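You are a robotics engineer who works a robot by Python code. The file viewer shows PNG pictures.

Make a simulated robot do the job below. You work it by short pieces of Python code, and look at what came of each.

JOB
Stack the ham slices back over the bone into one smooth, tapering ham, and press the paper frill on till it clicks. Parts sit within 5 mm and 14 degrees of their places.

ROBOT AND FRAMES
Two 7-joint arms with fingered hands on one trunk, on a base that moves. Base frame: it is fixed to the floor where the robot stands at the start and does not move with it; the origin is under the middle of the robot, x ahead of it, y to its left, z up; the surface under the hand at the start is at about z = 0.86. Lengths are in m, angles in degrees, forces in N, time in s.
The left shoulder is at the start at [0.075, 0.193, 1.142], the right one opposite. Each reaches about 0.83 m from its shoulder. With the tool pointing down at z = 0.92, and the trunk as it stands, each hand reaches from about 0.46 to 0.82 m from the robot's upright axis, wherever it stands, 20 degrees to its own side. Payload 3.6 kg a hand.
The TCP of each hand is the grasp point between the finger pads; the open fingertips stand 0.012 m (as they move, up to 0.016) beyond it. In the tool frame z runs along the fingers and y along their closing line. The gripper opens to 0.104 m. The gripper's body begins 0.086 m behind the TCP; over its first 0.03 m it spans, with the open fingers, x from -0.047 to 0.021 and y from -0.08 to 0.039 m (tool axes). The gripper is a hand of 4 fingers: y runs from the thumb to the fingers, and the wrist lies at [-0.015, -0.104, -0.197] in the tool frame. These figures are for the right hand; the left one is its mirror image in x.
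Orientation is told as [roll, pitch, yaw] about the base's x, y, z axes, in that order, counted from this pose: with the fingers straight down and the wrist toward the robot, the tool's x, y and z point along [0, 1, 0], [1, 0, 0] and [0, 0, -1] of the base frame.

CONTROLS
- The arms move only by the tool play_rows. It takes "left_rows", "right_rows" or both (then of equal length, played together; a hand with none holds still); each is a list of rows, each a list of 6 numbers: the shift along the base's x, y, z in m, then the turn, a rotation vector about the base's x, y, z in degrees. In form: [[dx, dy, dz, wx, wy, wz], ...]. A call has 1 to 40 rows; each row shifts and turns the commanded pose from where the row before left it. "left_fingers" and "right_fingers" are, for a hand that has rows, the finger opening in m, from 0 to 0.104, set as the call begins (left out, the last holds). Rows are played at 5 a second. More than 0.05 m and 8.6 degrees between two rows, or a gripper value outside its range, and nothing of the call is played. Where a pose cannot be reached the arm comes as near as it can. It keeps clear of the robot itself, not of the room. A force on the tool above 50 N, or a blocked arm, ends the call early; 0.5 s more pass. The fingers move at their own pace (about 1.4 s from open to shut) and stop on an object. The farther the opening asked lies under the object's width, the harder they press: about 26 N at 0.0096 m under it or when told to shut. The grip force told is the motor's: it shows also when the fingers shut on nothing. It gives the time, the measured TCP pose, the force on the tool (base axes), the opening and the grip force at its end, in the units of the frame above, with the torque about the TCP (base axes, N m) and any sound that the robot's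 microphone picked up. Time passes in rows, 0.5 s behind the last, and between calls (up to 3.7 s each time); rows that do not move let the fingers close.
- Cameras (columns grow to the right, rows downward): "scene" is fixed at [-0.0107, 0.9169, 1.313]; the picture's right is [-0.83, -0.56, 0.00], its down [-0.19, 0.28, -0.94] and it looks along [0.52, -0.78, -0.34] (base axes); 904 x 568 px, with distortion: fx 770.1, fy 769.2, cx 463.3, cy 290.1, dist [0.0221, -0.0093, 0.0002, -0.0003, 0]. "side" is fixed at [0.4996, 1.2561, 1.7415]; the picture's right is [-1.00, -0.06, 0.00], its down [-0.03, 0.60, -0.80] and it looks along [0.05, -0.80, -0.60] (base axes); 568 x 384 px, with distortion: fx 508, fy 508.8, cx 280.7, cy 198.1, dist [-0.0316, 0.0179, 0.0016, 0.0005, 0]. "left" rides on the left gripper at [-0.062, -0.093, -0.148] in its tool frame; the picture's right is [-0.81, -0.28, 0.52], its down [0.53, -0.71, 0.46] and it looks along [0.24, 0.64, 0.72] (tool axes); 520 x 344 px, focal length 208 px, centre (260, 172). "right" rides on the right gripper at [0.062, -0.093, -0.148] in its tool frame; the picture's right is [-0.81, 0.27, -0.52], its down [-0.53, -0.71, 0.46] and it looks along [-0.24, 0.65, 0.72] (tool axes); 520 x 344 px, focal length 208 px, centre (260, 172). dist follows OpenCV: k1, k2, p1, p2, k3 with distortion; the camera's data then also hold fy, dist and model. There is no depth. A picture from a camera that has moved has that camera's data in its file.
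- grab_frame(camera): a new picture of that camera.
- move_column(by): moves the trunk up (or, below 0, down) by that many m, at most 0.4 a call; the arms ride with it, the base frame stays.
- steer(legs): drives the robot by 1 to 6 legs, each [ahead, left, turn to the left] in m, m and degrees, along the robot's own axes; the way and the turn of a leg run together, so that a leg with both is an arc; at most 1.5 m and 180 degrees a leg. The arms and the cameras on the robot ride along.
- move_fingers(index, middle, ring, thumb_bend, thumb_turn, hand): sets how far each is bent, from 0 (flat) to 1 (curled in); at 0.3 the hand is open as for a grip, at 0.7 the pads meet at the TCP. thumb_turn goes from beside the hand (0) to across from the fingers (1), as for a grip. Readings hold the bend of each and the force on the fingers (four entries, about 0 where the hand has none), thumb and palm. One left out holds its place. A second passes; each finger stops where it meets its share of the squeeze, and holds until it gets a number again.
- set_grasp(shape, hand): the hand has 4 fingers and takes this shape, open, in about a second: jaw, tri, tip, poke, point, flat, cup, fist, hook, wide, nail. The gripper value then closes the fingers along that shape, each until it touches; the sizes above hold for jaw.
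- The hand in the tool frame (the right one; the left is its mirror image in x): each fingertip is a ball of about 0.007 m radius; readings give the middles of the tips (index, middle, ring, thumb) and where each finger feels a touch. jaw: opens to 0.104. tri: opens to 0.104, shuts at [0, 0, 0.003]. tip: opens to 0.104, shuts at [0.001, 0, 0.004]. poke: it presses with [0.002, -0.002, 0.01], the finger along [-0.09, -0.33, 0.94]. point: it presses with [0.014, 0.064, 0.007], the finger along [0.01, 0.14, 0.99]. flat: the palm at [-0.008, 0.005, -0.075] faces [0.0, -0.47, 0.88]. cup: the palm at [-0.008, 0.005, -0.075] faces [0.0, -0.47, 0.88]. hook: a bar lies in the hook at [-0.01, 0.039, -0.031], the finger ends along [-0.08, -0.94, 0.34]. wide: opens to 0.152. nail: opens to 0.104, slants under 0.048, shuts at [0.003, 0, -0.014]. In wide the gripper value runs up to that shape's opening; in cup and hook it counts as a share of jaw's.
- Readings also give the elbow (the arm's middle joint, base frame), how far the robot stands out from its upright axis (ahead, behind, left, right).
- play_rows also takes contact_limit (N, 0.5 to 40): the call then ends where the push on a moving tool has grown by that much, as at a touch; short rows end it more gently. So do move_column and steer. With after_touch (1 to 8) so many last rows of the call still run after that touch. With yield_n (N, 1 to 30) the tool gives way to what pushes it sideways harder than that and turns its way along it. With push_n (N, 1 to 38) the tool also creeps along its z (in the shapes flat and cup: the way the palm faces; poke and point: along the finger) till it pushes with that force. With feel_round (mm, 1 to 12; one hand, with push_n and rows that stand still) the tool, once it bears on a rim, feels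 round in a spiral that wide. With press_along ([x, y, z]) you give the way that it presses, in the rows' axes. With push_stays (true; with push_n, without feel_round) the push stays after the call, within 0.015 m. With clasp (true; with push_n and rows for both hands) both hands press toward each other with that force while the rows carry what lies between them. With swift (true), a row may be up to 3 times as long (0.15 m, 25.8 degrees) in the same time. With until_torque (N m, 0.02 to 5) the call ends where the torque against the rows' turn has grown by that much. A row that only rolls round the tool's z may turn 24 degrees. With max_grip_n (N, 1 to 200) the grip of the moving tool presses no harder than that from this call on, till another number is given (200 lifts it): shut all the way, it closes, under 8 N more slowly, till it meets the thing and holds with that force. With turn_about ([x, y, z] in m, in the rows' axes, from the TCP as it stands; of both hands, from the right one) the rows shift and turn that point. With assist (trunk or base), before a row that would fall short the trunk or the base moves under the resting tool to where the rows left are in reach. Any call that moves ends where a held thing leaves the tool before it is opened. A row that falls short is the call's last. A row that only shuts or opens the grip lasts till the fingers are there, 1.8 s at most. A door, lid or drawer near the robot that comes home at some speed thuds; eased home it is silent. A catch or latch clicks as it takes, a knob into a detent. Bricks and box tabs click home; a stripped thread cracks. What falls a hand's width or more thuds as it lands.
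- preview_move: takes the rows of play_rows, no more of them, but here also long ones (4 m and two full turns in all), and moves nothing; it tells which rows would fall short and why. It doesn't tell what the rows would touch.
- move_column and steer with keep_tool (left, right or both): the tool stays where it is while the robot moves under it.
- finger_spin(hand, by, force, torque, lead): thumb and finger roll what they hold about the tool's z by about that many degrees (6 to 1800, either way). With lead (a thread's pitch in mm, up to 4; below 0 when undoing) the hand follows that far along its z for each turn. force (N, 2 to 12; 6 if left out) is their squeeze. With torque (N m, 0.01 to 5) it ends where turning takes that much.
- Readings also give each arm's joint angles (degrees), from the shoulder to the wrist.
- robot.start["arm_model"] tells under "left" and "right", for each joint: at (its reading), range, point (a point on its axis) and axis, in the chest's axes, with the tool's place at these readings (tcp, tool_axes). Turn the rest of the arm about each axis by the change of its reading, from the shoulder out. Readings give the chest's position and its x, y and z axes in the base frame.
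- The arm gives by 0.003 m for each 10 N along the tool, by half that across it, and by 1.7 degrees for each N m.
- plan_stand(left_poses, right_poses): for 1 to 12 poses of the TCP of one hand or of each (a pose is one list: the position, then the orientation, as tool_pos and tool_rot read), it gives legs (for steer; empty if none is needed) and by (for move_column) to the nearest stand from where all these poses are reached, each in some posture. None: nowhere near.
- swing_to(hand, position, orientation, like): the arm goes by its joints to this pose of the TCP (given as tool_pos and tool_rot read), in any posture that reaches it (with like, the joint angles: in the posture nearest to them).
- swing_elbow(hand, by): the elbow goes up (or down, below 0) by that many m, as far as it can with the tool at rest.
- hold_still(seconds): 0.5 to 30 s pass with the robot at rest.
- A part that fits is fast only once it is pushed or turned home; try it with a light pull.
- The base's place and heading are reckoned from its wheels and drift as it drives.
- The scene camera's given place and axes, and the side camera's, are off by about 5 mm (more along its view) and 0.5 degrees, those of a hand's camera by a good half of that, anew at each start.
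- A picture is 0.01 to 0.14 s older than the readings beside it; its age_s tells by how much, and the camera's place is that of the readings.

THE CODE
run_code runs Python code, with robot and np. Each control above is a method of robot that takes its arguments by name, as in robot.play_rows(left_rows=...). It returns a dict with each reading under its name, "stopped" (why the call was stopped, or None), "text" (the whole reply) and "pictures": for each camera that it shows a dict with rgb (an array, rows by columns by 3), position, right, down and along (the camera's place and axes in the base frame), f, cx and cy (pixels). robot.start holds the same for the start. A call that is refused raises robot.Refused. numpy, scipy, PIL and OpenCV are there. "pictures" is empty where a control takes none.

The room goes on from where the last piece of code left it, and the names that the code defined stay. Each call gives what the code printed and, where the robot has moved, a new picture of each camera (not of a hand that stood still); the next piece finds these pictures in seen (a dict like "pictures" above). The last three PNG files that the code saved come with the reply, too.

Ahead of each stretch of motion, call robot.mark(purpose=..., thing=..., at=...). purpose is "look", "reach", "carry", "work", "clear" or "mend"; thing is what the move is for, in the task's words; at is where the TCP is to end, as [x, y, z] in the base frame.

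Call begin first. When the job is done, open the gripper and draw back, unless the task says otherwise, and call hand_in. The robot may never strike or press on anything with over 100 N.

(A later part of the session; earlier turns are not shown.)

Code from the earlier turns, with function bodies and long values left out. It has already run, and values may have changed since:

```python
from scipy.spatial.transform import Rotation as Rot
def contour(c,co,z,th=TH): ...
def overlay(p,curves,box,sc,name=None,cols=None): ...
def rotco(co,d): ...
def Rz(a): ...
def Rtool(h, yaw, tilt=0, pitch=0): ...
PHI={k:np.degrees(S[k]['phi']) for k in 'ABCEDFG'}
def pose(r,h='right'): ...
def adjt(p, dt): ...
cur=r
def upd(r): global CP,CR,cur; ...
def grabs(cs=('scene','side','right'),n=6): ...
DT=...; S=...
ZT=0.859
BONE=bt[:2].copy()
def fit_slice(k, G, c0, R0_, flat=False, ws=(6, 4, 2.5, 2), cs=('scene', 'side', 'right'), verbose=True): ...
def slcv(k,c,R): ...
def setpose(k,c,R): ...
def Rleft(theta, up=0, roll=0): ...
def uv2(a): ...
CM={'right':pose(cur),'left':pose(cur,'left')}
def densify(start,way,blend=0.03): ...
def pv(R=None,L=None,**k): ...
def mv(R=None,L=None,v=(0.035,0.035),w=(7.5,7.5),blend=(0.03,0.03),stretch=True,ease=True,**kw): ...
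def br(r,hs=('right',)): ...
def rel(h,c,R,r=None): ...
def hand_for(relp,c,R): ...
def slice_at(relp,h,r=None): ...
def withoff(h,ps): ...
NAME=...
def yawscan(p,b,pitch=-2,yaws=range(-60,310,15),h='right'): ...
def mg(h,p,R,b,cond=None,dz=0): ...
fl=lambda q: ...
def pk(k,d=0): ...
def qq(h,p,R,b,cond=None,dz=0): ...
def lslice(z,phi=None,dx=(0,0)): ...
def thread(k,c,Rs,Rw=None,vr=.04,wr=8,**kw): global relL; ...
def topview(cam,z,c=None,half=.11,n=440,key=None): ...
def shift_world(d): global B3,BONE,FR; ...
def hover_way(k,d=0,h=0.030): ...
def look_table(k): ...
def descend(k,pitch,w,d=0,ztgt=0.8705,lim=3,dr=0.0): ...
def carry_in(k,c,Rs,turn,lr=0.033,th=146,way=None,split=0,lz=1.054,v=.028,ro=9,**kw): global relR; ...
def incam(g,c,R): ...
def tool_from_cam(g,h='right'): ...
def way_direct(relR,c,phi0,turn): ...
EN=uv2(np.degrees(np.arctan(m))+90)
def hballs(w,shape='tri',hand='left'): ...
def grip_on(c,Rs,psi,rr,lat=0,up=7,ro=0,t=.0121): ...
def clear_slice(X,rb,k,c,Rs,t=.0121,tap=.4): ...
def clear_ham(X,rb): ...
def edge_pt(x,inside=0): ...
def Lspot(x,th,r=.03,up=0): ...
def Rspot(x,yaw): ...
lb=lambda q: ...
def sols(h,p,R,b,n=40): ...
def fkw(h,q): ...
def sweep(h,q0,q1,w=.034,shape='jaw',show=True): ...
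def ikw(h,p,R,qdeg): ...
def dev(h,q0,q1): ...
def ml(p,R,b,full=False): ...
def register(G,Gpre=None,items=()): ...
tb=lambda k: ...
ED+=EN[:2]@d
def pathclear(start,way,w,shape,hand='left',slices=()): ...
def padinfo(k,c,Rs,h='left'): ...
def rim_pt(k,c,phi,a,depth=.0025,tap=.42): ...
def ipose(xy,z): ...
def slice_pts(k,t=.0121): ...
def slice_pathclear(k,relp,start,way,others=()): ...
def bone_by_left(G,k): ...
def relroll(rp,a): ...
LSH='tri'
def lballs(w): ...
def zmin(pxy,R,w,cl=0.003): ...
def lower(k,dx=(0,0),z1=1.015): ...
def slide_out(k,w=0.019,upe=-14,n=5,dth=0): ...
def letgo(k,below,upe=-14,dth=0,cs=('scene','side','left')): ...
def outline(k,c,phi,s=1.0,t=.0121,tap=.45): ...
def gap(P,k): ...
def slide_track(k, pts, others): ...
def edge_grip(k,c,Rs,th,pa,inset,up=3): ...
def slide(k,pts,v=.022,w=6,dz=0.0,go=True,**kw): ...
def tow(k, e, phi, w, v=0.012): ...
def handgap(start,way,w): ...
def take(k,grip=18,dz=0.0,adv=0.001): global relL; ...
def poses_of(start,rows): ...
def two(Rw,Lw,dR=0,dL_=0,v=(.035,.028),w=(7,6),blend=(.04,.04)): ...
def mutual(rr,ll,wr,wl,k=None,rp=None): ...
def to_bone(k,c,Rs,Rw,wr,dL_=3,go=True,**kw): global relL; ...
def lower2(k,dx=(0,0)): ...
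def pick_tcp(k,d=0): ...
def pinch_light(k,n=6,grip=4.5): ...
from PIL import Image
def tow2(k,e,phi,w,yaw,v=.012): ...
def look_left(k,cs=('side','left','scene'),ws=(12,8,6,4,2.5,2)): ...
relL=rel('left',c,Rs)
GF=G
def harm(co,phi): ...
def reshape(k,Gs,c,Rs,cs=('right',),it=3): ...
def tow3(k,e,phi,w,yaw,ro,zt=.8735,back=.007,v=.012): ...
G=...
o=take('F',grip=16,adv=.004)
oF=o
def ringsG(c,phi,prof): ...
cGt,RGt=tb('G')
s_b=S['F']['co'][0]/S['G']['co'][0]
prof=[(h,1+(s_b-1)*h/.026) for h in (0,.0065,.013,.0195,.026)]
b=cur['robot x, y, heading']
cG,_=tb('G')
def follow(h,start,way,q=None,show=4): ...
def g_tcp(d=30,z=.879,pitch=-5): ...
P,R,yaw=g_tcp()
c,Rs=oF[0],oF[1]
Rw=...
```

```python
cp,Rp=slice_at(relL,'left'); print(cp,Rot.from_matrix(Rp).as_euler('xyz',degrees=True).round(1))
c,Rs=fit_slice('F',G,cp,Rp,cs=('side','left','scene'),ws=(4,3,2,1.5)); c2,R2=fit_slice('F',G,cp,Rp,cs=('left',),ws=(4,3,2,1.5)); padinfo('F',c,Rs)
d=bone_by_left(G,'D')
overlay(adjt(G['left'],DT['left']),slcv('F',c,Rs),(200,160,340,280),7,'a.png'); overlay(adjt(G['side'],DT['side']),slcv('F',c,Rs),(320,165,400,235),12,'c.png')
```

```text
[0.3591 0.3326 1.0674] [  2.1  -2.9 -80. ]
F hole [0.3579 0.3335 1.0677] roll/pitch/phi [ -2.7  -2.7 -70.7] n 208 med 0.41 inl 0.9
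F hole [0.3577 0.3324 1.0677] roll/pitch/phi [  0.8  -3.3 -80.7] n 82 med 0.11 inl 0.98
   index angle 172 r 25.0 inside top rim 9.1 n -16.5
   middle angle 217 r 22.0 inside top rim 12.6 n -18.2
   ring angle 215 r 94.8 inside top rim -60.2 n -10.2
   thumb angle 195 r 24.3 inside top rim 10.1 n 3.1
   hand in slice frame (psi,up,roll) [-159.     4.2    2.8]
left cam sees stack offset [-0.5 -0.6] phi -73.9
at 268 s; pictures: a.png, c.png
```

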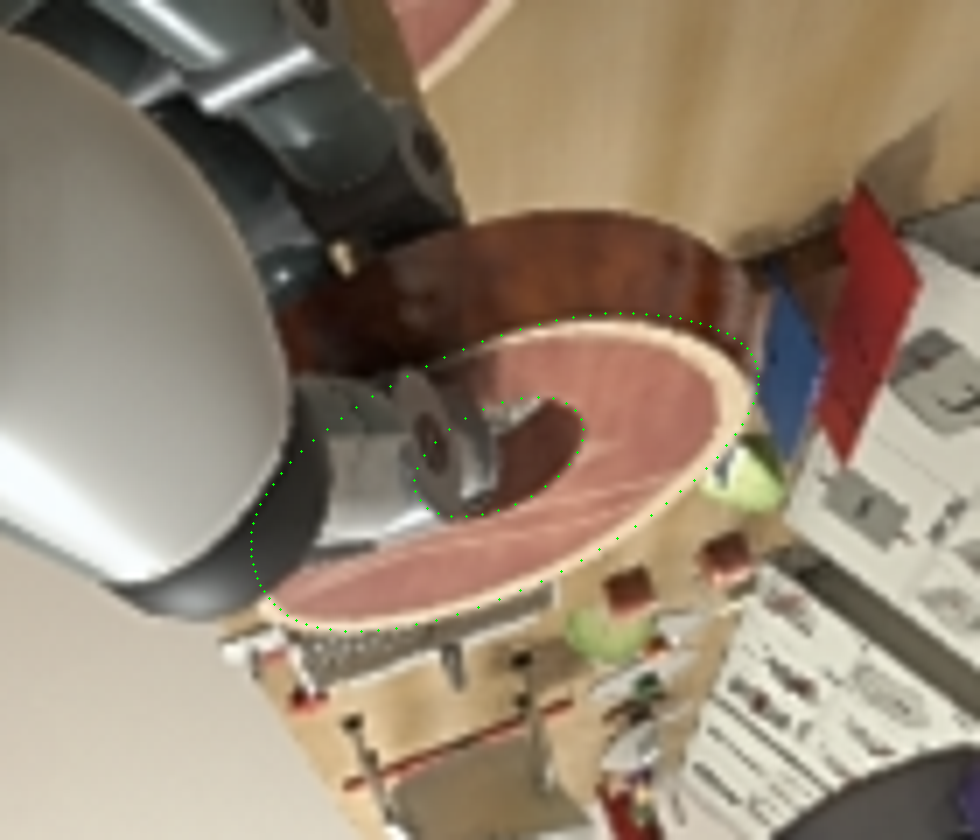

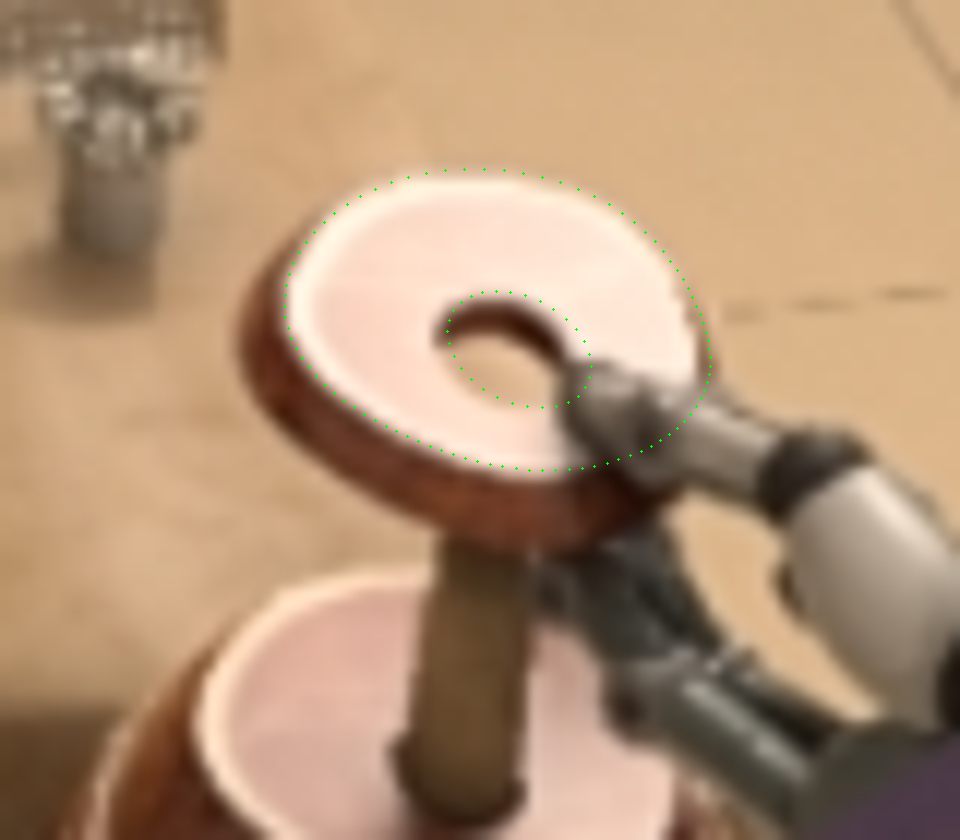

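```python
relL=rel('left',cp,Rot.from_euler('xyz',[1.2,-3,-80.3],degrees=True).as_matrix())
r=lower2('F',dx=(0,0))
G=grabs(('scene','side','left'),3); cp,Rp=slice_at(relL,'left'); print(cp,Rot.from_matrix(Rp).as_euler('xyz',degrees=True).round(1))
c,Rs=fit_slice('F',G,cp,Rp,cs=('side','left','scene'),ws=(4,3,2,1.5)); c2,R2=fit_slice('F',G,cp,Rp,cs=('left',),ws=(4,3,2,1.5)); padinfo('F',c2,R2)
overlay(adjt(G['left'],DT['left']),slcv('F',c2,R2),(190,130,340,280),6,'a.png'); overlay(adjt(G['side'],DT['side']),slcv('F',c,Rs),(320,185,400,255),12,'c.png')
```

```text
release top z 1.0201 gap 0.0441 [130.8   2.6  -0.2]
{'bone': 0.9, 'stack': 3.4, 'board': 86.6, 'table': 102.6}
rows 7 | ['every row is in reach']
t 270.6 stopped None
L [0.3398, 0.3527, 1.011] [174.8, 87.5, -54.5] F [-0.5, -0.3, -1.1]  T [0.03, 0.03, 0.04]
  w 0.0082 grip 15.9 ff [8.2, 6.8, 0.1, 0.0, 14.5, 0.0] tips [[-8.9, 10.3, 3.5], [8.7, 10.0, 3.4], [25.4, -3.7, -66.0], [0.8, -12.6, 2.2]]
  touch [[-8.2, 5.0, 4.5], [9.1, 6.0, 4.4], None, [0.8, -6.9, 2.2]]
  tip z [1.0008 1.0012 1.0119 1.0237] elbow [-0.0653, 0.6178, 1.0781] q [101.0, 55.4, -74.6, 131.6, -75.5, 45.1, -27.9]
[0.3565 0.3306 1.0178] [ -0.1   0.  -80.1]
F hole [0.3567 0.3314 1.0187] roll/pitch/phi [ -1.9   0.2 -82.6] n 214 med 0.4 inl 0.92
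F hole [0.3558 0.3327 1.0196] roll/pitch/phi [ -0.2  -0.4 -82. ] n 75 med 0.12 inl 0.99
   index angle 188 r 23.9 inside top rim 10.6 n -18.7
   middle angle 232 r 23.1 inside top rim 11.5 n -18.4
   ring angle 228 r 94.9 inside top rim -60.3 n -7.5
   thumb angle 212 r 23.9 inside top rim 10.6 n 4.1
   hand in slice frame (psi,up,roll) [-147.3    2.3    0.2]
at 271 s; pictures: scene, left, side, a.png, c.png
```

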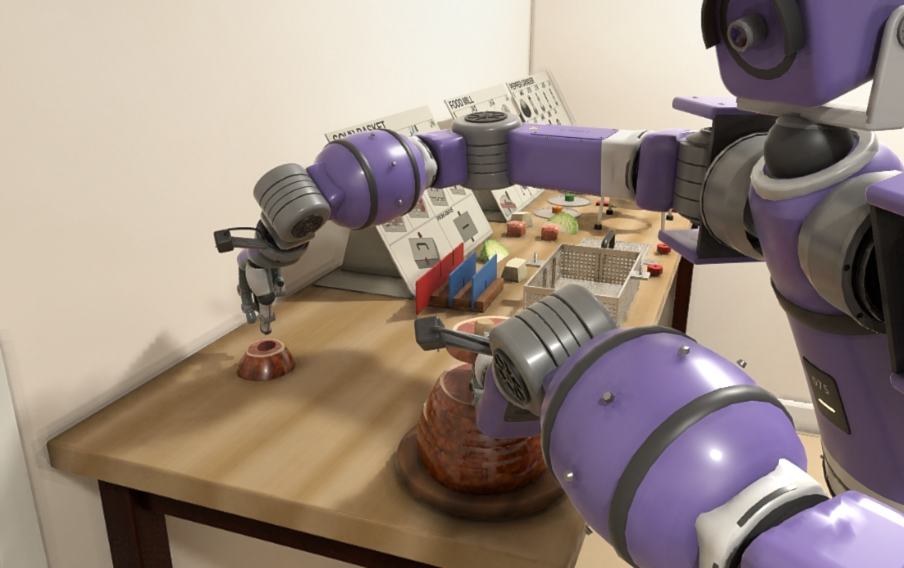

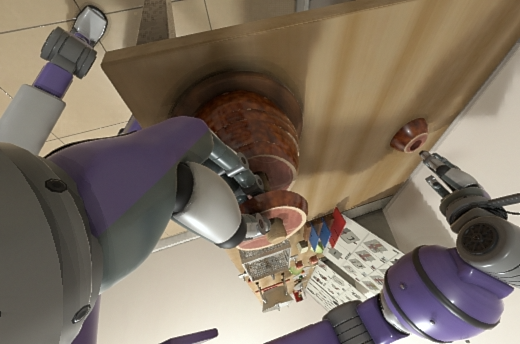

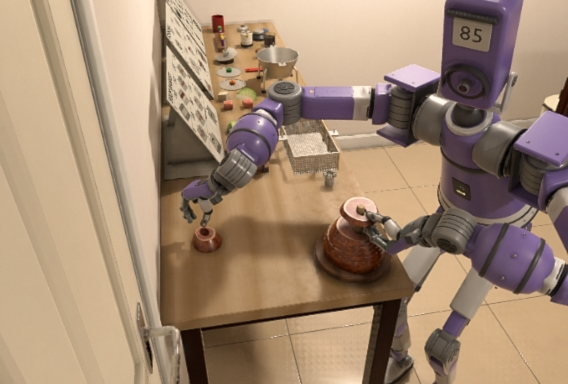

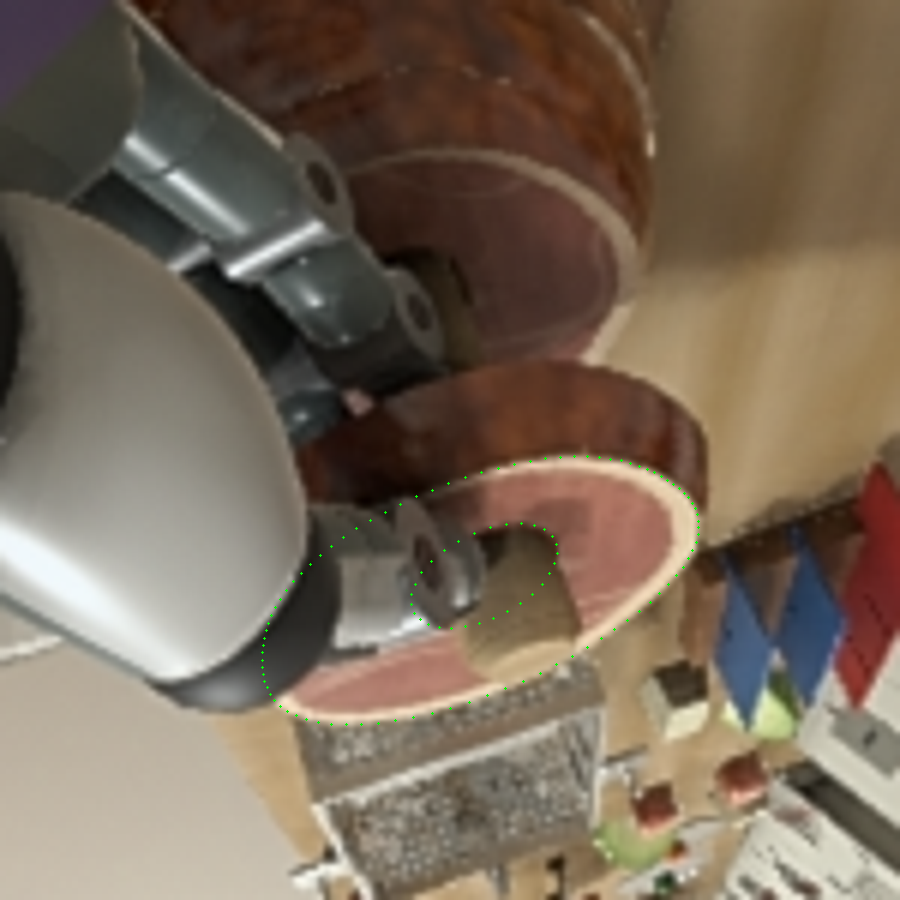

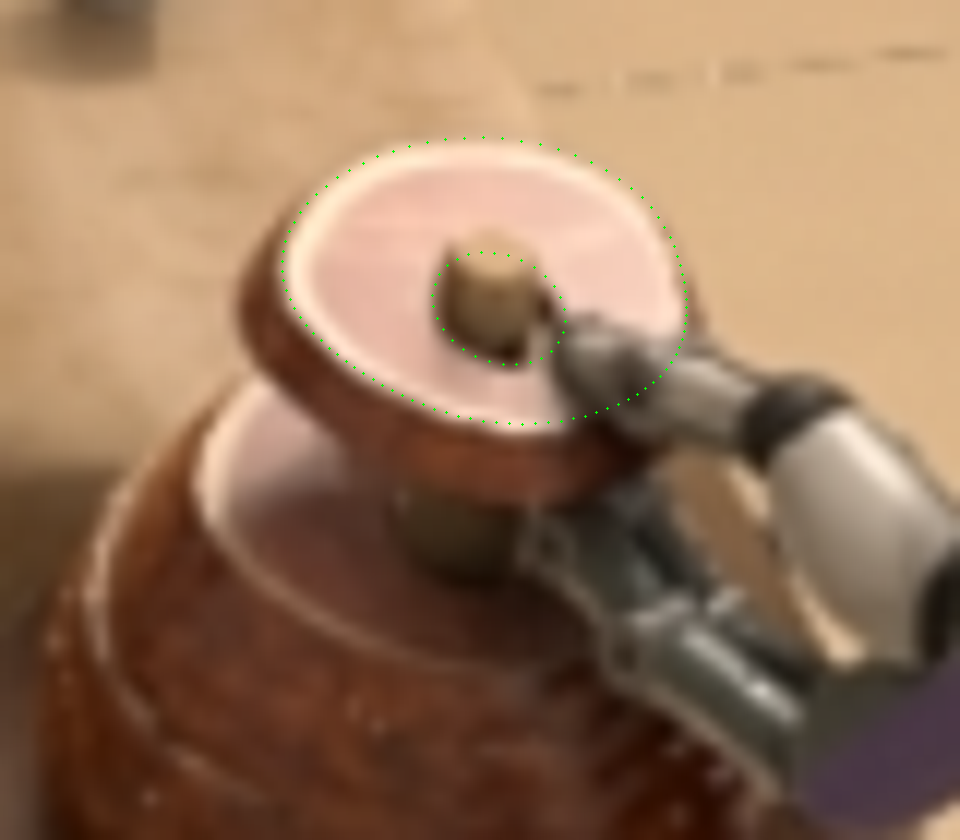

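```python
o3=letgo('F','D',dth=-12)
```

```text
[0.3386 0.3554 1.0077] [130.7  -2.1  -0.2] tip above stack 0.0202
[0.3375 0.3581 1.0026] [130.7  -6.7  -0.1] tip above stack 0.0149
[0.3363 0.3608 0.9988] [130.7 -11.4  -0.1] tip above stack 0.0109
[0.3348 0.3639 0.994 ] [130.7 -14.   -0. ] tip above stack 0.0062
[0.3327 0.3676 0.9905] [130.7 -14.    0. ] tip above stack 0.0027
[0.3222 0.3869 0.9945] [130.7 -14.    0. ] tip above stack 0.0067
t 274.6 stopped None
L [0.3237, 0.3889, 0.9938] [-1.5, 76.0, 129.2] F [-0.4, 0.0, 0.0]  T [-0.01, 0.03, 0.01]
  w 0.0179 grip 0.2 ff [0.1, 0.0, 0.1, 0.1, 0.1, 0.1] tips [[-9.0, 16.2, 4.0], [9.8, 16.4, 4.1], [24.6, -7.2, -56.1], [-0.2, -17.6, 3.0]]
  tip z [0.9772 0.9768 1.0142 1.0102] elbow [-0.0572, 0.619, 1.1049] q [109.4, 55.1, -76.1, 129.9, -77.9, 61.1, -22.6]
F hole [0.3589 0.3335 0.9752] roll/pitch/phi [ -0.8  -0.3 -78.6] n 227 med 0.2 inl 0.96
wanted z 0.976
at 275 s; pictures: scene, left, side, a.png, b.png
```

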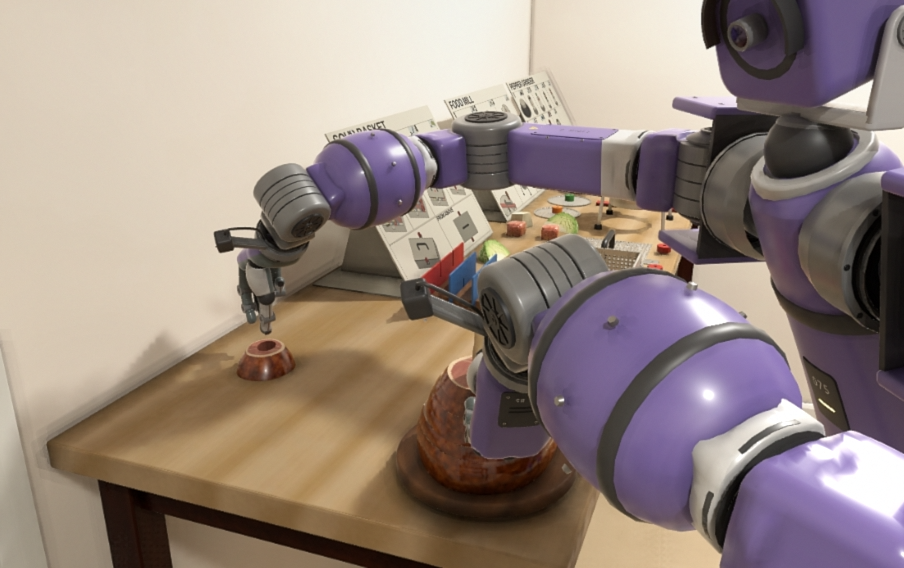

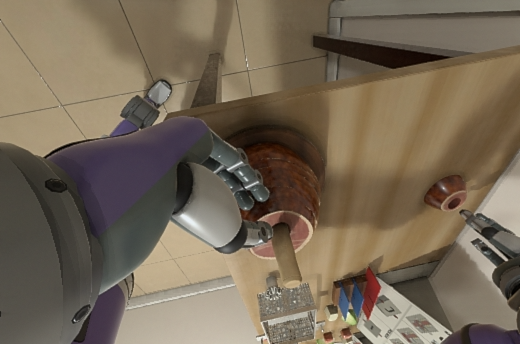

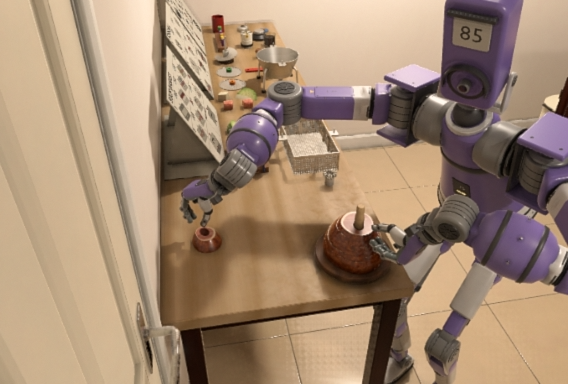

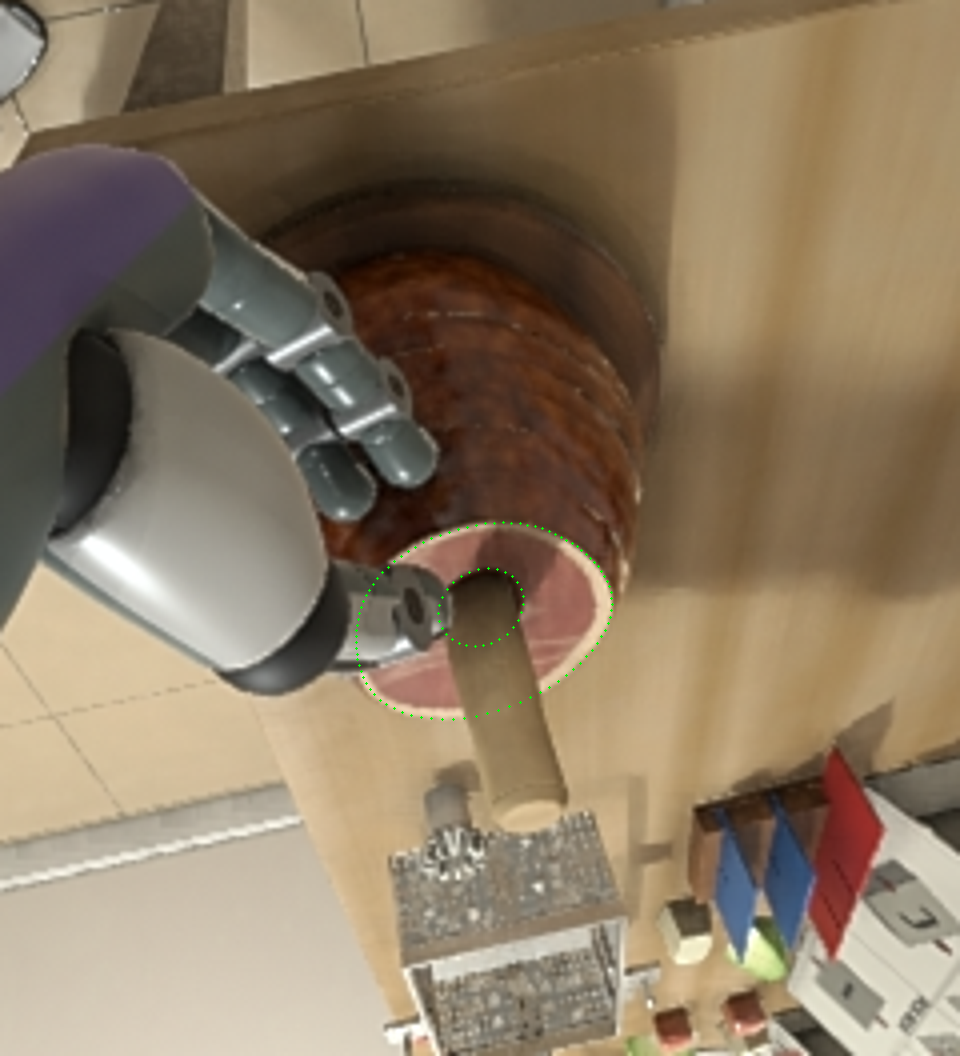

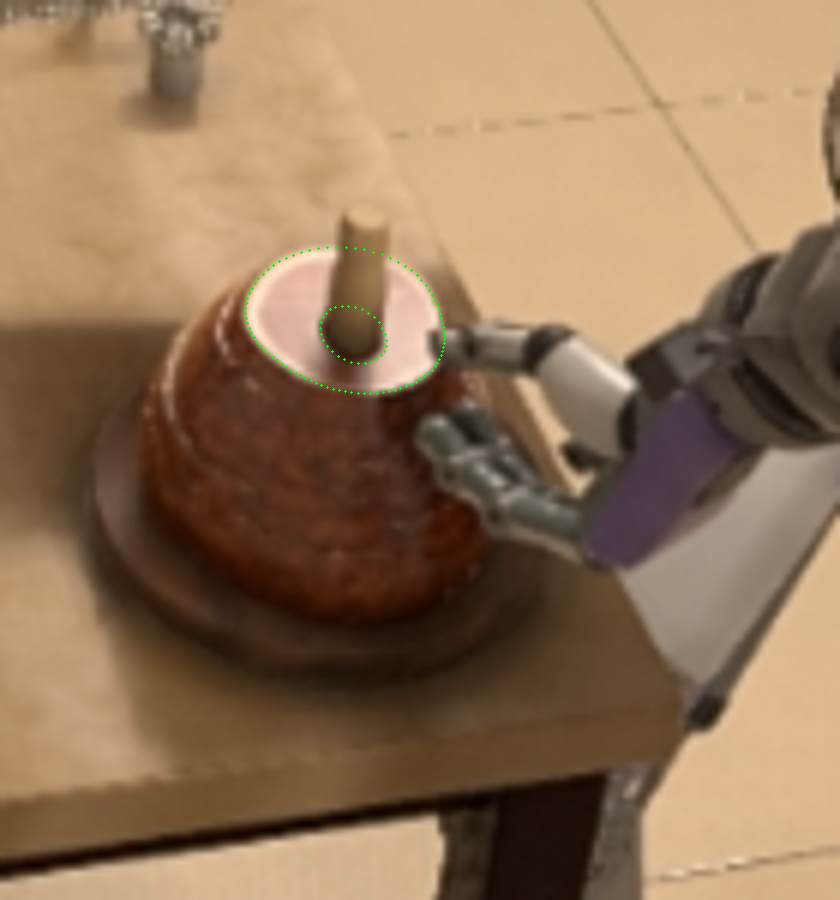

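```python
G=look_table('G'); PHI['G']%=360
fit_slice('G',G,*tb('G'),flat=True,cs=('scene','side'))
P,R,yaw=g_tcp(); print(P,yaw,pose(cur,'right')[0])
Rw=withoff('right',[(P+[0,0,.022],R),(P,R)])
print(pathclear(CM['right'],[(P+[0,0,.022],R),(P,R)],.020,'tri','right',slices=[('G',*tb('G'))]))
```

```text
G hole [0.741  0.2747 0.8852] roll/pitch/phi [ -0.   -0.  124.4] n 100 med 0.27 inl 0.96
was [0.7432 0.2756] 124.65722875489624
G hole [0.7416 0.2738 0.883 ] roll/pitch/phi [ -0.7   0.8 124.6] n 98 med 0.12 inl 0.95
G hole [0.7435 0.2749 0.8852] roll/pitch/phi [ -0.    0.  123.4] n 168 med 0.11 inl 0.99
[0.7594 0.2621 0.879 ] -25.61163447723453 [0.7584 0.2653 0.9152]
{'bone': 231.6, 'stack': 207.7, 'board': 212.8, 'table': 8.5, 'G': -17.7}
at 275 s; pictures: b.png
```

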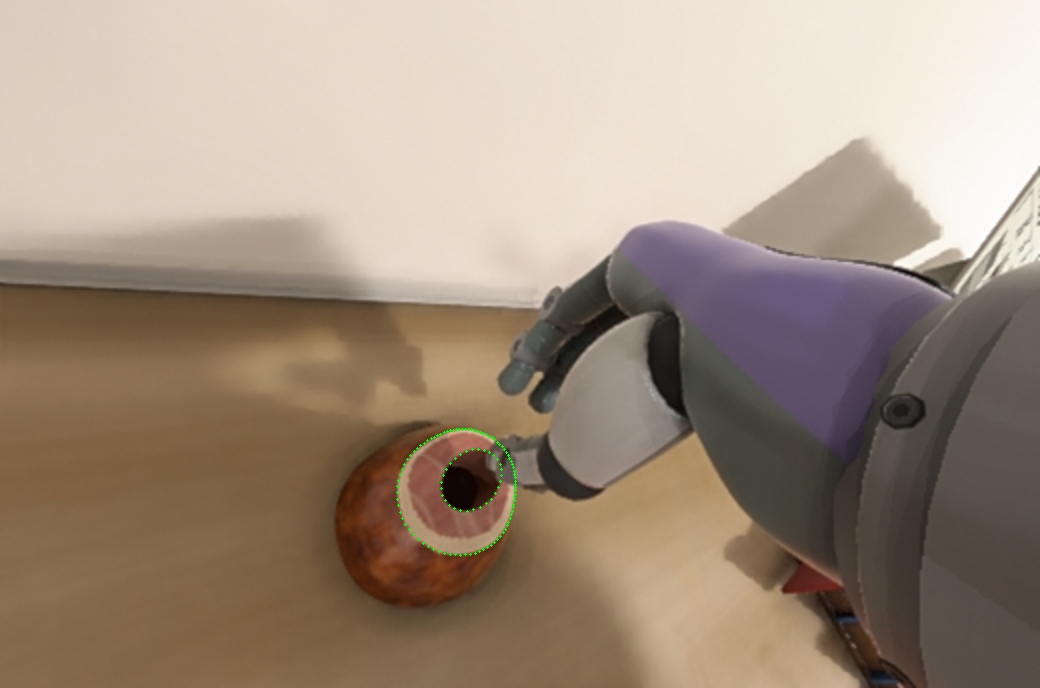

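```python
setpose('G',np.array([.7418,.2744,.8852]),Rz(124.4)); P,R,yaw=g_tcp()
Rw=withoff('right',[(P+[0,0,.022],R),(P,R)])
robot.mark(purpose='reach',thing=NAME['G'],at=[float(v) for v in P])
r=mv(R=Rw,v=(.005,.03),w=(2.5,6),blend=(.002,.02),ease=False,contact_limit=3); br(r)
if not r['stopped']:
    r=pinch_light('G',grip=5)
else:
    G=look_table('G')
```

```text
t 276.6 stopped None
R [0.7614, 0.2628, 0.8785] [-0.4, -4.8, -25.6] F [0.2, 0.0, 0.4]  T [-0.01, 0.01, -0.01]
  w 0.0194 grip 0.1 ff [0.0, 0.1, 0.0, 0.0, 0.0, 0.0] tips [[9.6, 16.8, 4.5], [-9.2, 16.7, 4.5], [-24.7, -6.6, -54.9], [-0.2, -17.9, 2.8]]
  tip z [0.8754 0.8755 0.9328 0.8742] elbow [0.5479, 0.0369, 1.119] q [116.6, 49.3, -97.2, 80.2, 48.4, -90.0, 104.9]
t 278.6 stopped None
R [0.7624, 0.2622, 0.8789] [-0.4, -4.8, -25.6] F [-0.1, -1.3, 0.6] [-0.05, 0.06, 0.66] T [-0.04, 0.02, -0.01]
  w 0.0066 grip 4.4 ff [3.1, 1.5, 0.0, 0.0, 4.5, 0.0] tips [[8.8, 10.6, 4.4], [-9.0, 9.0, 3.9], [-25.5, -5.2, -62.0], [0.5, -13.9, 3.1]]
  touch [[9.3, 4.7, 7.4], [-7.2, 4.1, 5.9], None, [1.7, -9.8, 4.0]]
  tip z [0.8753 0.8758 0.9404 0.8746] elbow [0.5489, 0.0346, 1.1181] q [116.6, 49.3, -97.2, 80.3, 48.4, -90.0, 104.9]
G hole [0.7406 0.2755 0.8852] roll/pitch/phi [ -0.   -0.  123.9] n 86 med 0.38 inl 0.94
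was [0.7418 0.2744] 124.39999999999999
G hole [0.7415 0.2745 0.8831] roll/pitch/phi [ -0.3   0.5 127.6] n 82 med 0.18 inl 0.95
at 279 s; pictures: scene, right, side, b.png
```

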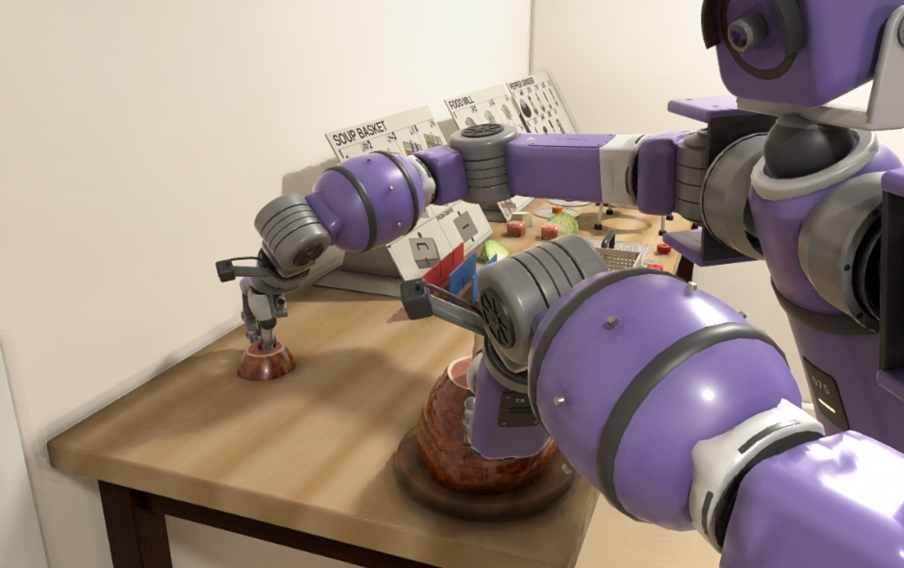

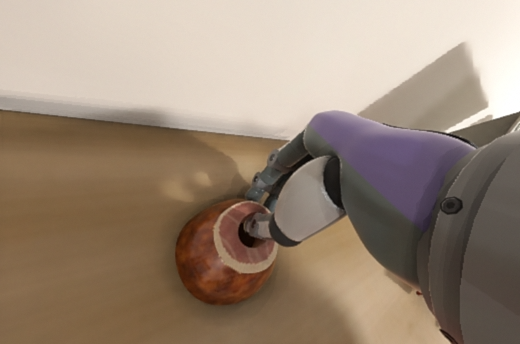

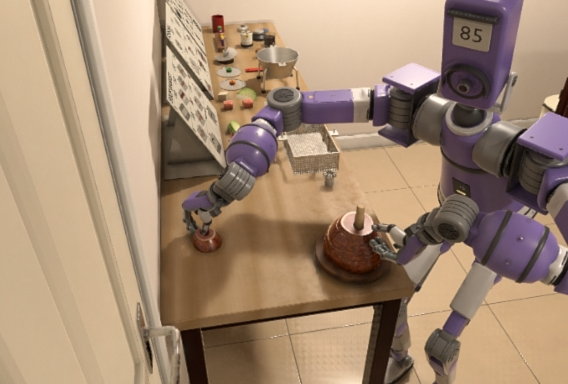

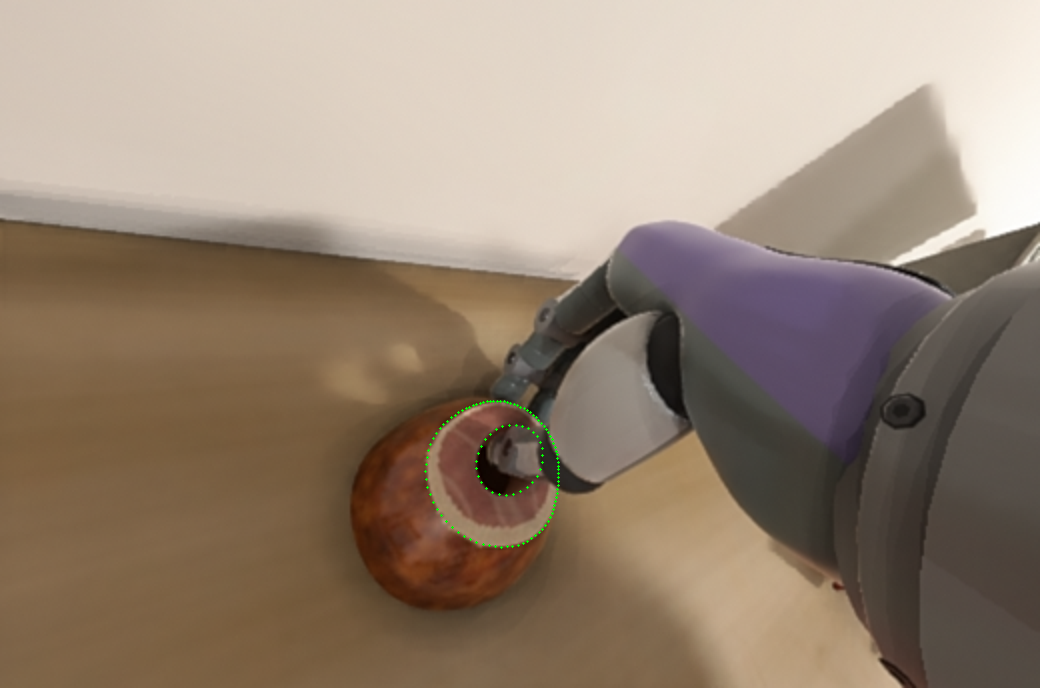

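```python
b=cur['robot x, y, heading']
for x in (.46,.48,.50,.52):
  for th in (110,115,120):
    R=Rleft(th,-1); p=edge_pt(x,.002)+[0,0,.872]+uv2(th)*.0225
    print(x,th,ml(p,R,b,True),ml(p+uv2(th)*.05,R,b,True))
for x in (.47,.49,.51):
    for yaw in (105,115):
        print(x,yaw,qq('right',edge_pt(x,.002)+[0,0,.879]+uv2(yaw)*.022,Rtool('right',yaw,0,-5),b))
```

```text
0.46 110 ([94.0, 21.0, -67.0, 53.0, -64.0, 84.0, -92.0], 31) ([97.0, 20.0, -68.0, 41.0, -62.0, 90.0, -100.0], 25)
0.46 115 ([91.0, 25.0, -66.0, 61.0, -66.0, 78.0, -85.0], 36) ([93.0, 27.0, -66.0, 54.0, -63.0, 83.0, -92.0], 31)
0.46 120 ([89.0, 29.0, -65.0, 69.0, -67.0, 73.0, -79.0], 42) ([90.0, 32.0, -65.0, 64.0, -64.0, 77.0, -85.0], 37)
0.48 110 ([96.0, 15.0, -68.0, 42.0, -65.0, 86.0, -95.0], 29) ([100.0, 11.0, -68.0, 23.0, -64.0, 94.0, -107.0], 21)
0.48 115 ([93.0, 20.0, -66.0, 53.0, -66.0, 80.0, -88.0], 35) ([96.0, 21.0, -66.0, 44.0, -64.0, 85.0, -95.0], 29)
0.48 120 ([91.0, 24.0, -65.0, 62.0, -68.0, 74.0, -81.0], 40) ([92.0, 27.0, -65.0, 56.0, -65.0, 79.0, -87.0], 36)
0.5 110 ([100.0, 6.0, -67.0, 25.0, -65.0, 90.0, -103.0], 22) (None, -1)
0.5 115 ([96.0, 14.0, -66.0, 42.0, -66.0, 82.0, -92.0], 32) ([99.0, 13.0, -66.0, 29.0, -64.0, 89.0, -101.0], 26)
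0.5 120 ([93.0, 19.0, -65.0, 53.0, -67.0, 76.0, -84.0], 39) ([94.0, 22.0, -65.0, 47.0, -65.0, 81.0, -90.0], 34)
0.52 110 (None, -1) (None, -1)
0.52 115 ([100.0, 6.0, -65.0, 24.0, -66.0, 86.0, -99.0], 22) (None, -1)
0.52 120 ([95.0, 14.0, -65.0, 42.0, -67.0, 78.0, -88.0], 36) ([97.0, 15.0, -65.0, 34.0, -65.0, 83.0, -95.0], 31)
0.47 105 ([119.0, 38.0, -102.0, 96.0, 91.0, -36.0, -5.0], 45, [0.54, 0.1, 1.13])
0.47 115 ([116.0, 37.0, -98.0, 91.0, 104.0, -40.0, -25.0], 48, [0.54, 0.1, 1.12])
0.49 105 ([118.0, 37.0, -101.0, 91.0, 96.0, -37.0, -11.0], 46, [0.54, 0.1, 1.13])
0.49 115 ([115.0, 36.0, -96.0, 86.0, 107.0, -43.0, -31.0], 51, [0.54, 0.11, 1.11])
0.51 105 ([116.0, 37.0, -98.0, 86.0, 100.0, -39.0, -18.0], 48, [0.54, 0.1, 1.12])
0.51 115 ([113.0, 35.0, -93.0, 80.0, 109.0, -46.0, -36.0], 54, [0.54, 0.11, 1.11])
at 279 s; pictures: none, as the robot has not moved
```

```python
setpose('G',np.array([.7415,.2748,.8852]),Rz(125)); c,Rs=tb('G'); rl=rel('right',c,Rs)
eG=edge_pt(.485,.002); e=eG-uv2(82)*.024; print(eG,e)
pts=[(0.665,0.33,180),(0.56,0.405,243),(e[0],e[1],264)]
Rw=withoff('right',[hand_for(rl,np.array([x,y,c[2]-.001*i/2]),Rz(ph)) for i,(x,y,ph) in enumerate(pts)])
print(slide_track('G',[(*S['G']['c'],125)]+pts,[]))
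pc=pathclear(CM['right'],Rw,.008,'tri','right'); print(pc)
pw=eG+uv2(116)*.082+[0,0,.872]
Lw=withoff('left',[(np.array([.320,.445,.995]),Rleft(128,-9)),(np.array([.40,.545,.92]),Rleft(120,-3)),(pw,Rleft(116,-1))])
print(pathclear(CM['left'],Lw,.044,LSH))
rr,ll=two(Rw,Lw,0,0,v=(.02,.025),w=(6.5,6),blend=(.05,.04)); mu=mutual(rr,ll,.008,.044); print(len(rr),mu)
t=robot.preview_move(right_rows=rr,left_rows=ll)['text']; print([l for l in t.split('\n') if 'fingertips' not in l])
```

```text
[0.4855 0.4733 0.    ] [0.4821 0.4495 0.    ]
{'board': 35}
{'bone': 72.2, 'stack': 58.9, 'board': 68.6, 'table': 10.4}
{'bone': 39.5, 'stack': 17.5, 'board': 70.1, 'table': 64.2}
24 [274, 274, 274, 270, 260, 247, 240, 238, 236, 232, 231, 233, 221, 201, 181, 161, 142, 122, 100, 80, 60, 42, 28, 20]
['every row is in reach']
at 279 s; pictures: scene, side
```

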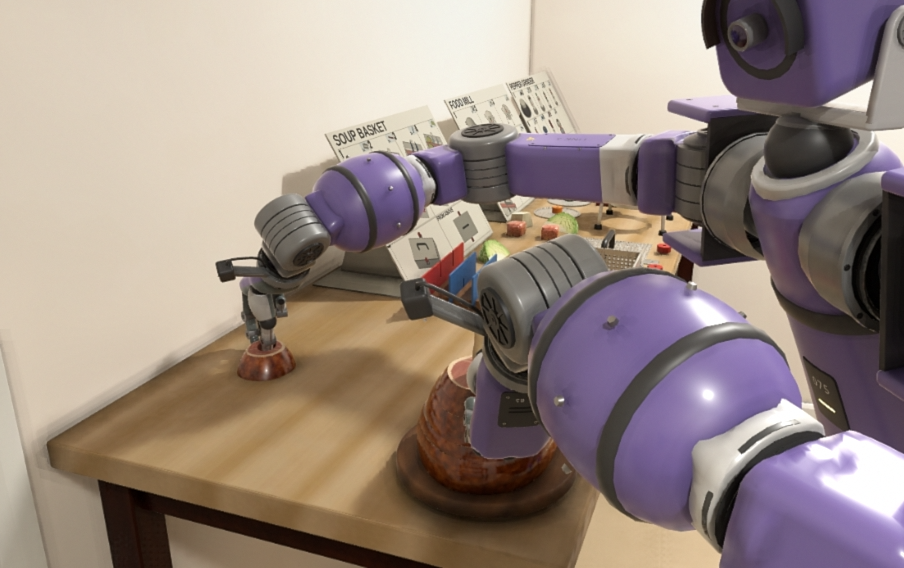

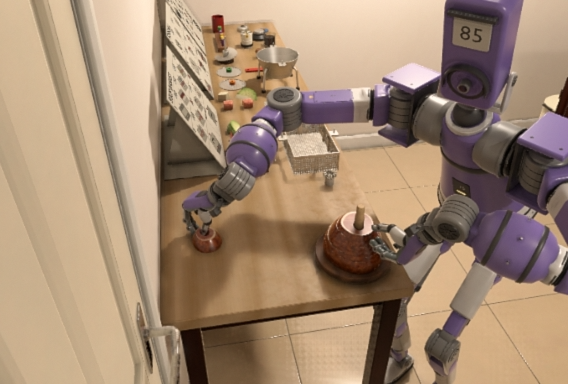

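```python
pw=eG+uv2(122)*.118+[0,0,.872]
Lw=withoff('left',[(np.array([.320,.445,.995]),Rleft(128,-9)),(np.array([.375,.54,.925]),Rleft(123,-3)),(pw,Rleft(120,-1))])
print(pathclear(CM['left'],Lw,.044,LSH))
rr,ll=two(Rw,Lw,0,0,v=(.02,.025),w=(6.5,6),blend=(.05,.04)); mu=mutual(rr,ll,.008,.044); print(len(rr),mu)
t=robot.preview_move(right_rows=rr,left_rows=ll)['text']; print([l for l in t.split('\n') if 'fingertips' not in l])
if 'short' not in t and min(mu)>45:
    robot.mark(purpose='carry',thing=NAME['G']+' (slide it to the table edge)',at=[float(v) for v in Rw[-1][0]])
    r=upd(robot.play_rows(right_rows=rr,left_rows=ll,left_fingers=0.044)); CM['right']=Rw[-1]; CM['left']=Lw[-1]; br(r,('right','left'))
    k='G'; c,Rs=slice_at(rl,'right'); print('pred',c,np.degrees(np.arctan2(Rs[1,0],Rs[0,0])))
    G=grabs(('scene','side','right','left'),3)
    c,Rs=fit_slice(k,G,[c[0],c[1],S[k]['z']],Rz(np.degrees(np.arctan2(Rs[1,0],Rs[0,0]))),flat=True,cs=('right',),ws=(6,4,2.5,2)); fit_slice(k,G,c,Rs,cs=('right',))
    c2,R2=fit_slice(k,G,c,Rs,flat=True,cs=('scene','side'))
    overlay(adjt(G['right'],DT['right']),slcv(k,c,Rs),(150,140,350,344),4,'b.png'); setpose(k,c,Rs); PHI[k]%=360
    print('inside edge: right cam',round((ED-c[:2]@EN[:2])*1e3,1),'fixed',round((ED-c2[:2]@EN[:2])*1e3,1))
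```

```text
{'bone': 39.5, 'stack': 17.5, 'board': 70.1, 'table': 76.0}
24 [273, 274, 275, 274, 268, 258, 253, 252, 252, 254, 259, 264, 257, 237, 217, 198, 179, 159, 138, 117, 97, 79, 62, 54]
['every row is in reach']
t 283.9 stopped None
R [0.4756, 0.4718, 0.8785] [-0.9, -5.4, 113.3] F [1.9, -1.2, 4.0]  T [0.02, -0.01, 0.01]
  w 0.0066 grip 4.9 ff [3.7, 1.9, 0.1, 0.0, 6.1, 0.0] tips [[8.1, 7.8, 3.9], [-9.1, 8.0, 4.1], [-25.0, -5.2, -63.8], [0.1, -14.2, 3.1]]
  touch [[8.1, 5.6, 6.3], [-8.1, 3.0, 5.7], None, [1.6, -8.6, 2.9]]
  tip z [0.8752 0.8753 0.9419 0.8741] elbow [0.5452, 0.0814, 1.1169] q [116.1, 41.2, -97.2, 94.1, 101.4, -39.8, -23.9]
L [0.4243, 0.572, 0.8721] [15.9, 89.1, 136.0] F [1.1, 0.0, 0.8]  T [0.02, 0.0, -0.02]
  w 0.0411 grip 0.1 ff [0.1, 0.0, 0.1, 0.0, 0.1, 0.1] tips [[-9.0, 28.9, 4.0], [8.6, 30.1, 4.2], [24.6, -7.2, -56.1], [1.4, -29.2, 2.8]]
  tip z [0.8431 0.842  0.8803 0.9013] elbow [0.0701, 0.5853, 1.0339] q [97.1, 28.3, -72.0, 48.4, -56.8, 81.6, -94.1]
pred [0.483  0.4485 0.8845] -96.14351696842799
G hole [0.4867 0.4476 0.8852] roll/pitch/phi [ -0.   -0.  -92.1] n 91 med 0.35 inl 0.96
G hole [0.487  0.4485 0.8838] roll/pitch/phi [ -0.6   0.7 -91.6] n 88 med 0.2 inl 0.95
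G hole [0.485  0.4482 0.8852] roll/pitch/phi [ -0.  -0. -93.] n 112 med 0.3 inl 0.79
inside edge: right cam 27.2 fixed 26.2
at 284 s; pictures: scene, right, left, side, b.png
```

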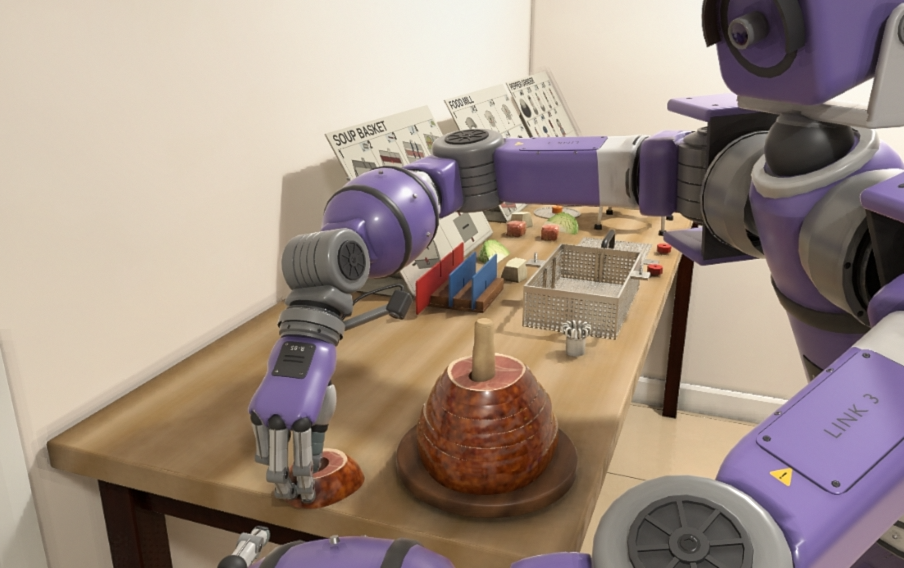

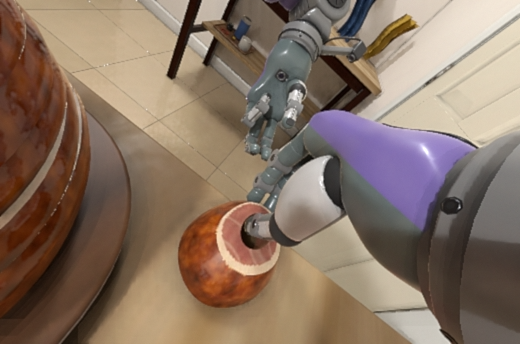

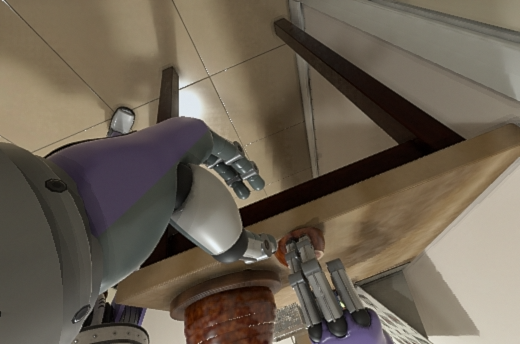

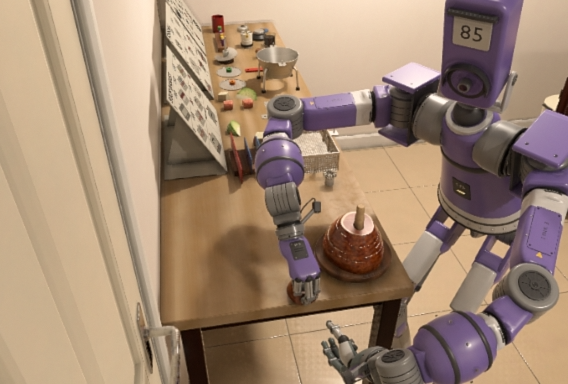

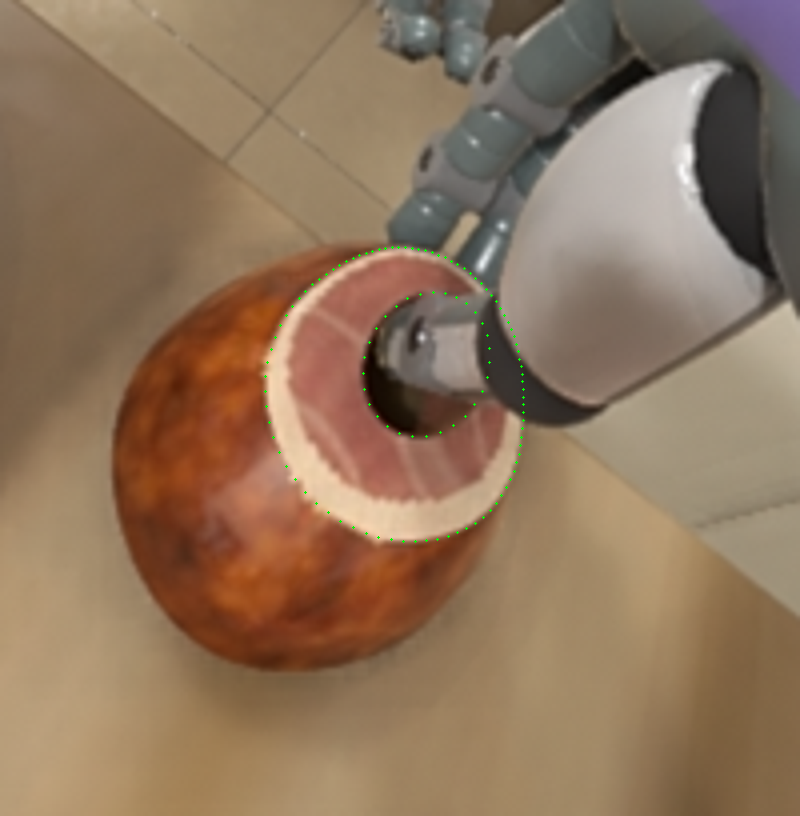

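```python
dd=np.array([.0045,.027,0]); rows=[[0]*6,[0]*6]+[[*(dd*t),0,0,0] for t in (.15,.22,.22,.22,.13,.06)]+[[0]*6,[*(-uv2(95)*.004),0,0,0]]
rows=[[float(x) for x in r_] for r_ in rows]; pe=poses_of(CM['right'],rows)[-1]
print(mutual(rows,[[0]*6]*len(rows),.02,.044))
robot.mark(purpose='carry',thing=NAME['G']+' (slide it to the table edge)',at=[float(x) for x in pe[0]])
r=upd(robot.play_rows(right_rows=rows,right_fingers=.020)); CM['right']=pe; br(r)
k='G'; G=grabs(('scene','side','right','left'),3)
c,Rs=fit_slice(k,G,tb('G')[0]+uv2(80)*.025,Rz(-94),flat=True,cs=('right',),ws=(6,4,2.5,2)); c1,R1=fit_slice(k,G,c,Rs,cs=('right',))
c2,R2=fit_slice(k,G,c,Rs,flat=True,cs=('scene','side'))
overlay(adjt(G['right'],DT['right']),slcv(k,c,Rs)+[np.array([edge_pt(x)+[0,0,ZT] for x in np.arange(.4,.6,.005)])],(150,140,350,344),4,'b.png'); setpose(k,c,Rs); PHI[k]%=360
overlay(adjt(G['left'],DT['left']),slcv(k,c,Rs)+[np.array([edge_pt(x)+[0,0,ZT] for x in np.arange(.4,.6,.005)])],(200,160,380,320),5,'a.png')
print('inside edge: right cam',round((ED-c[:2]@EN[:2])*1e3,1),'fixed',round((ED-c2[:2]@EN[:2])*1e3,1))
```

```text
[51, 51, 48, 43, 38, 33, 31, 30, 30, 33]
t 287.6 stopped None
R [0.4786, 0.4959, 0.876] [-0.9, -5.0, 113.4] F [0.1, 0.9, 0.7]  T [0.0, -0.04, -0.03]
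  w 0.0193 grip 0.0 ff [0.1, 0.0, 0.0, 0.0, 0.2, 0.0] tips [[8.1, 17.4, 4.1], [-8.0, 17.4, 4.3], [-25.9, -7.3, -55.5], [0.2, -18.5, 2.9]]
  tip z [0.8733 0.8734 0.9311 0.8715] elbow [0.5396, 0.1048, 1.1129] q [115.1, 36.6, -95.8, 88.0, 102.4, -41.3, -25.8]
G hole [0.4865 0.4732 0.8852] roll/pitch/phi [ -0.    0.  -94.1] n 87 med 0.42 inl 0.86
G hole [0.4875 0.4746 0.8838] roll/pitch/phi [ -2.2   3.6 -98.3] n 84 med 0.23 inl 0.83
G hole [0.4866 0.4733 0.8852] roll/pitch/phi [ -0.    0.  -93.9] n 101 med 0.2 inl 0.87
inside edge: right cam 2.3 fixed 2.3
at 288 s; pictures: scene, right, side, b.png, a.png
```

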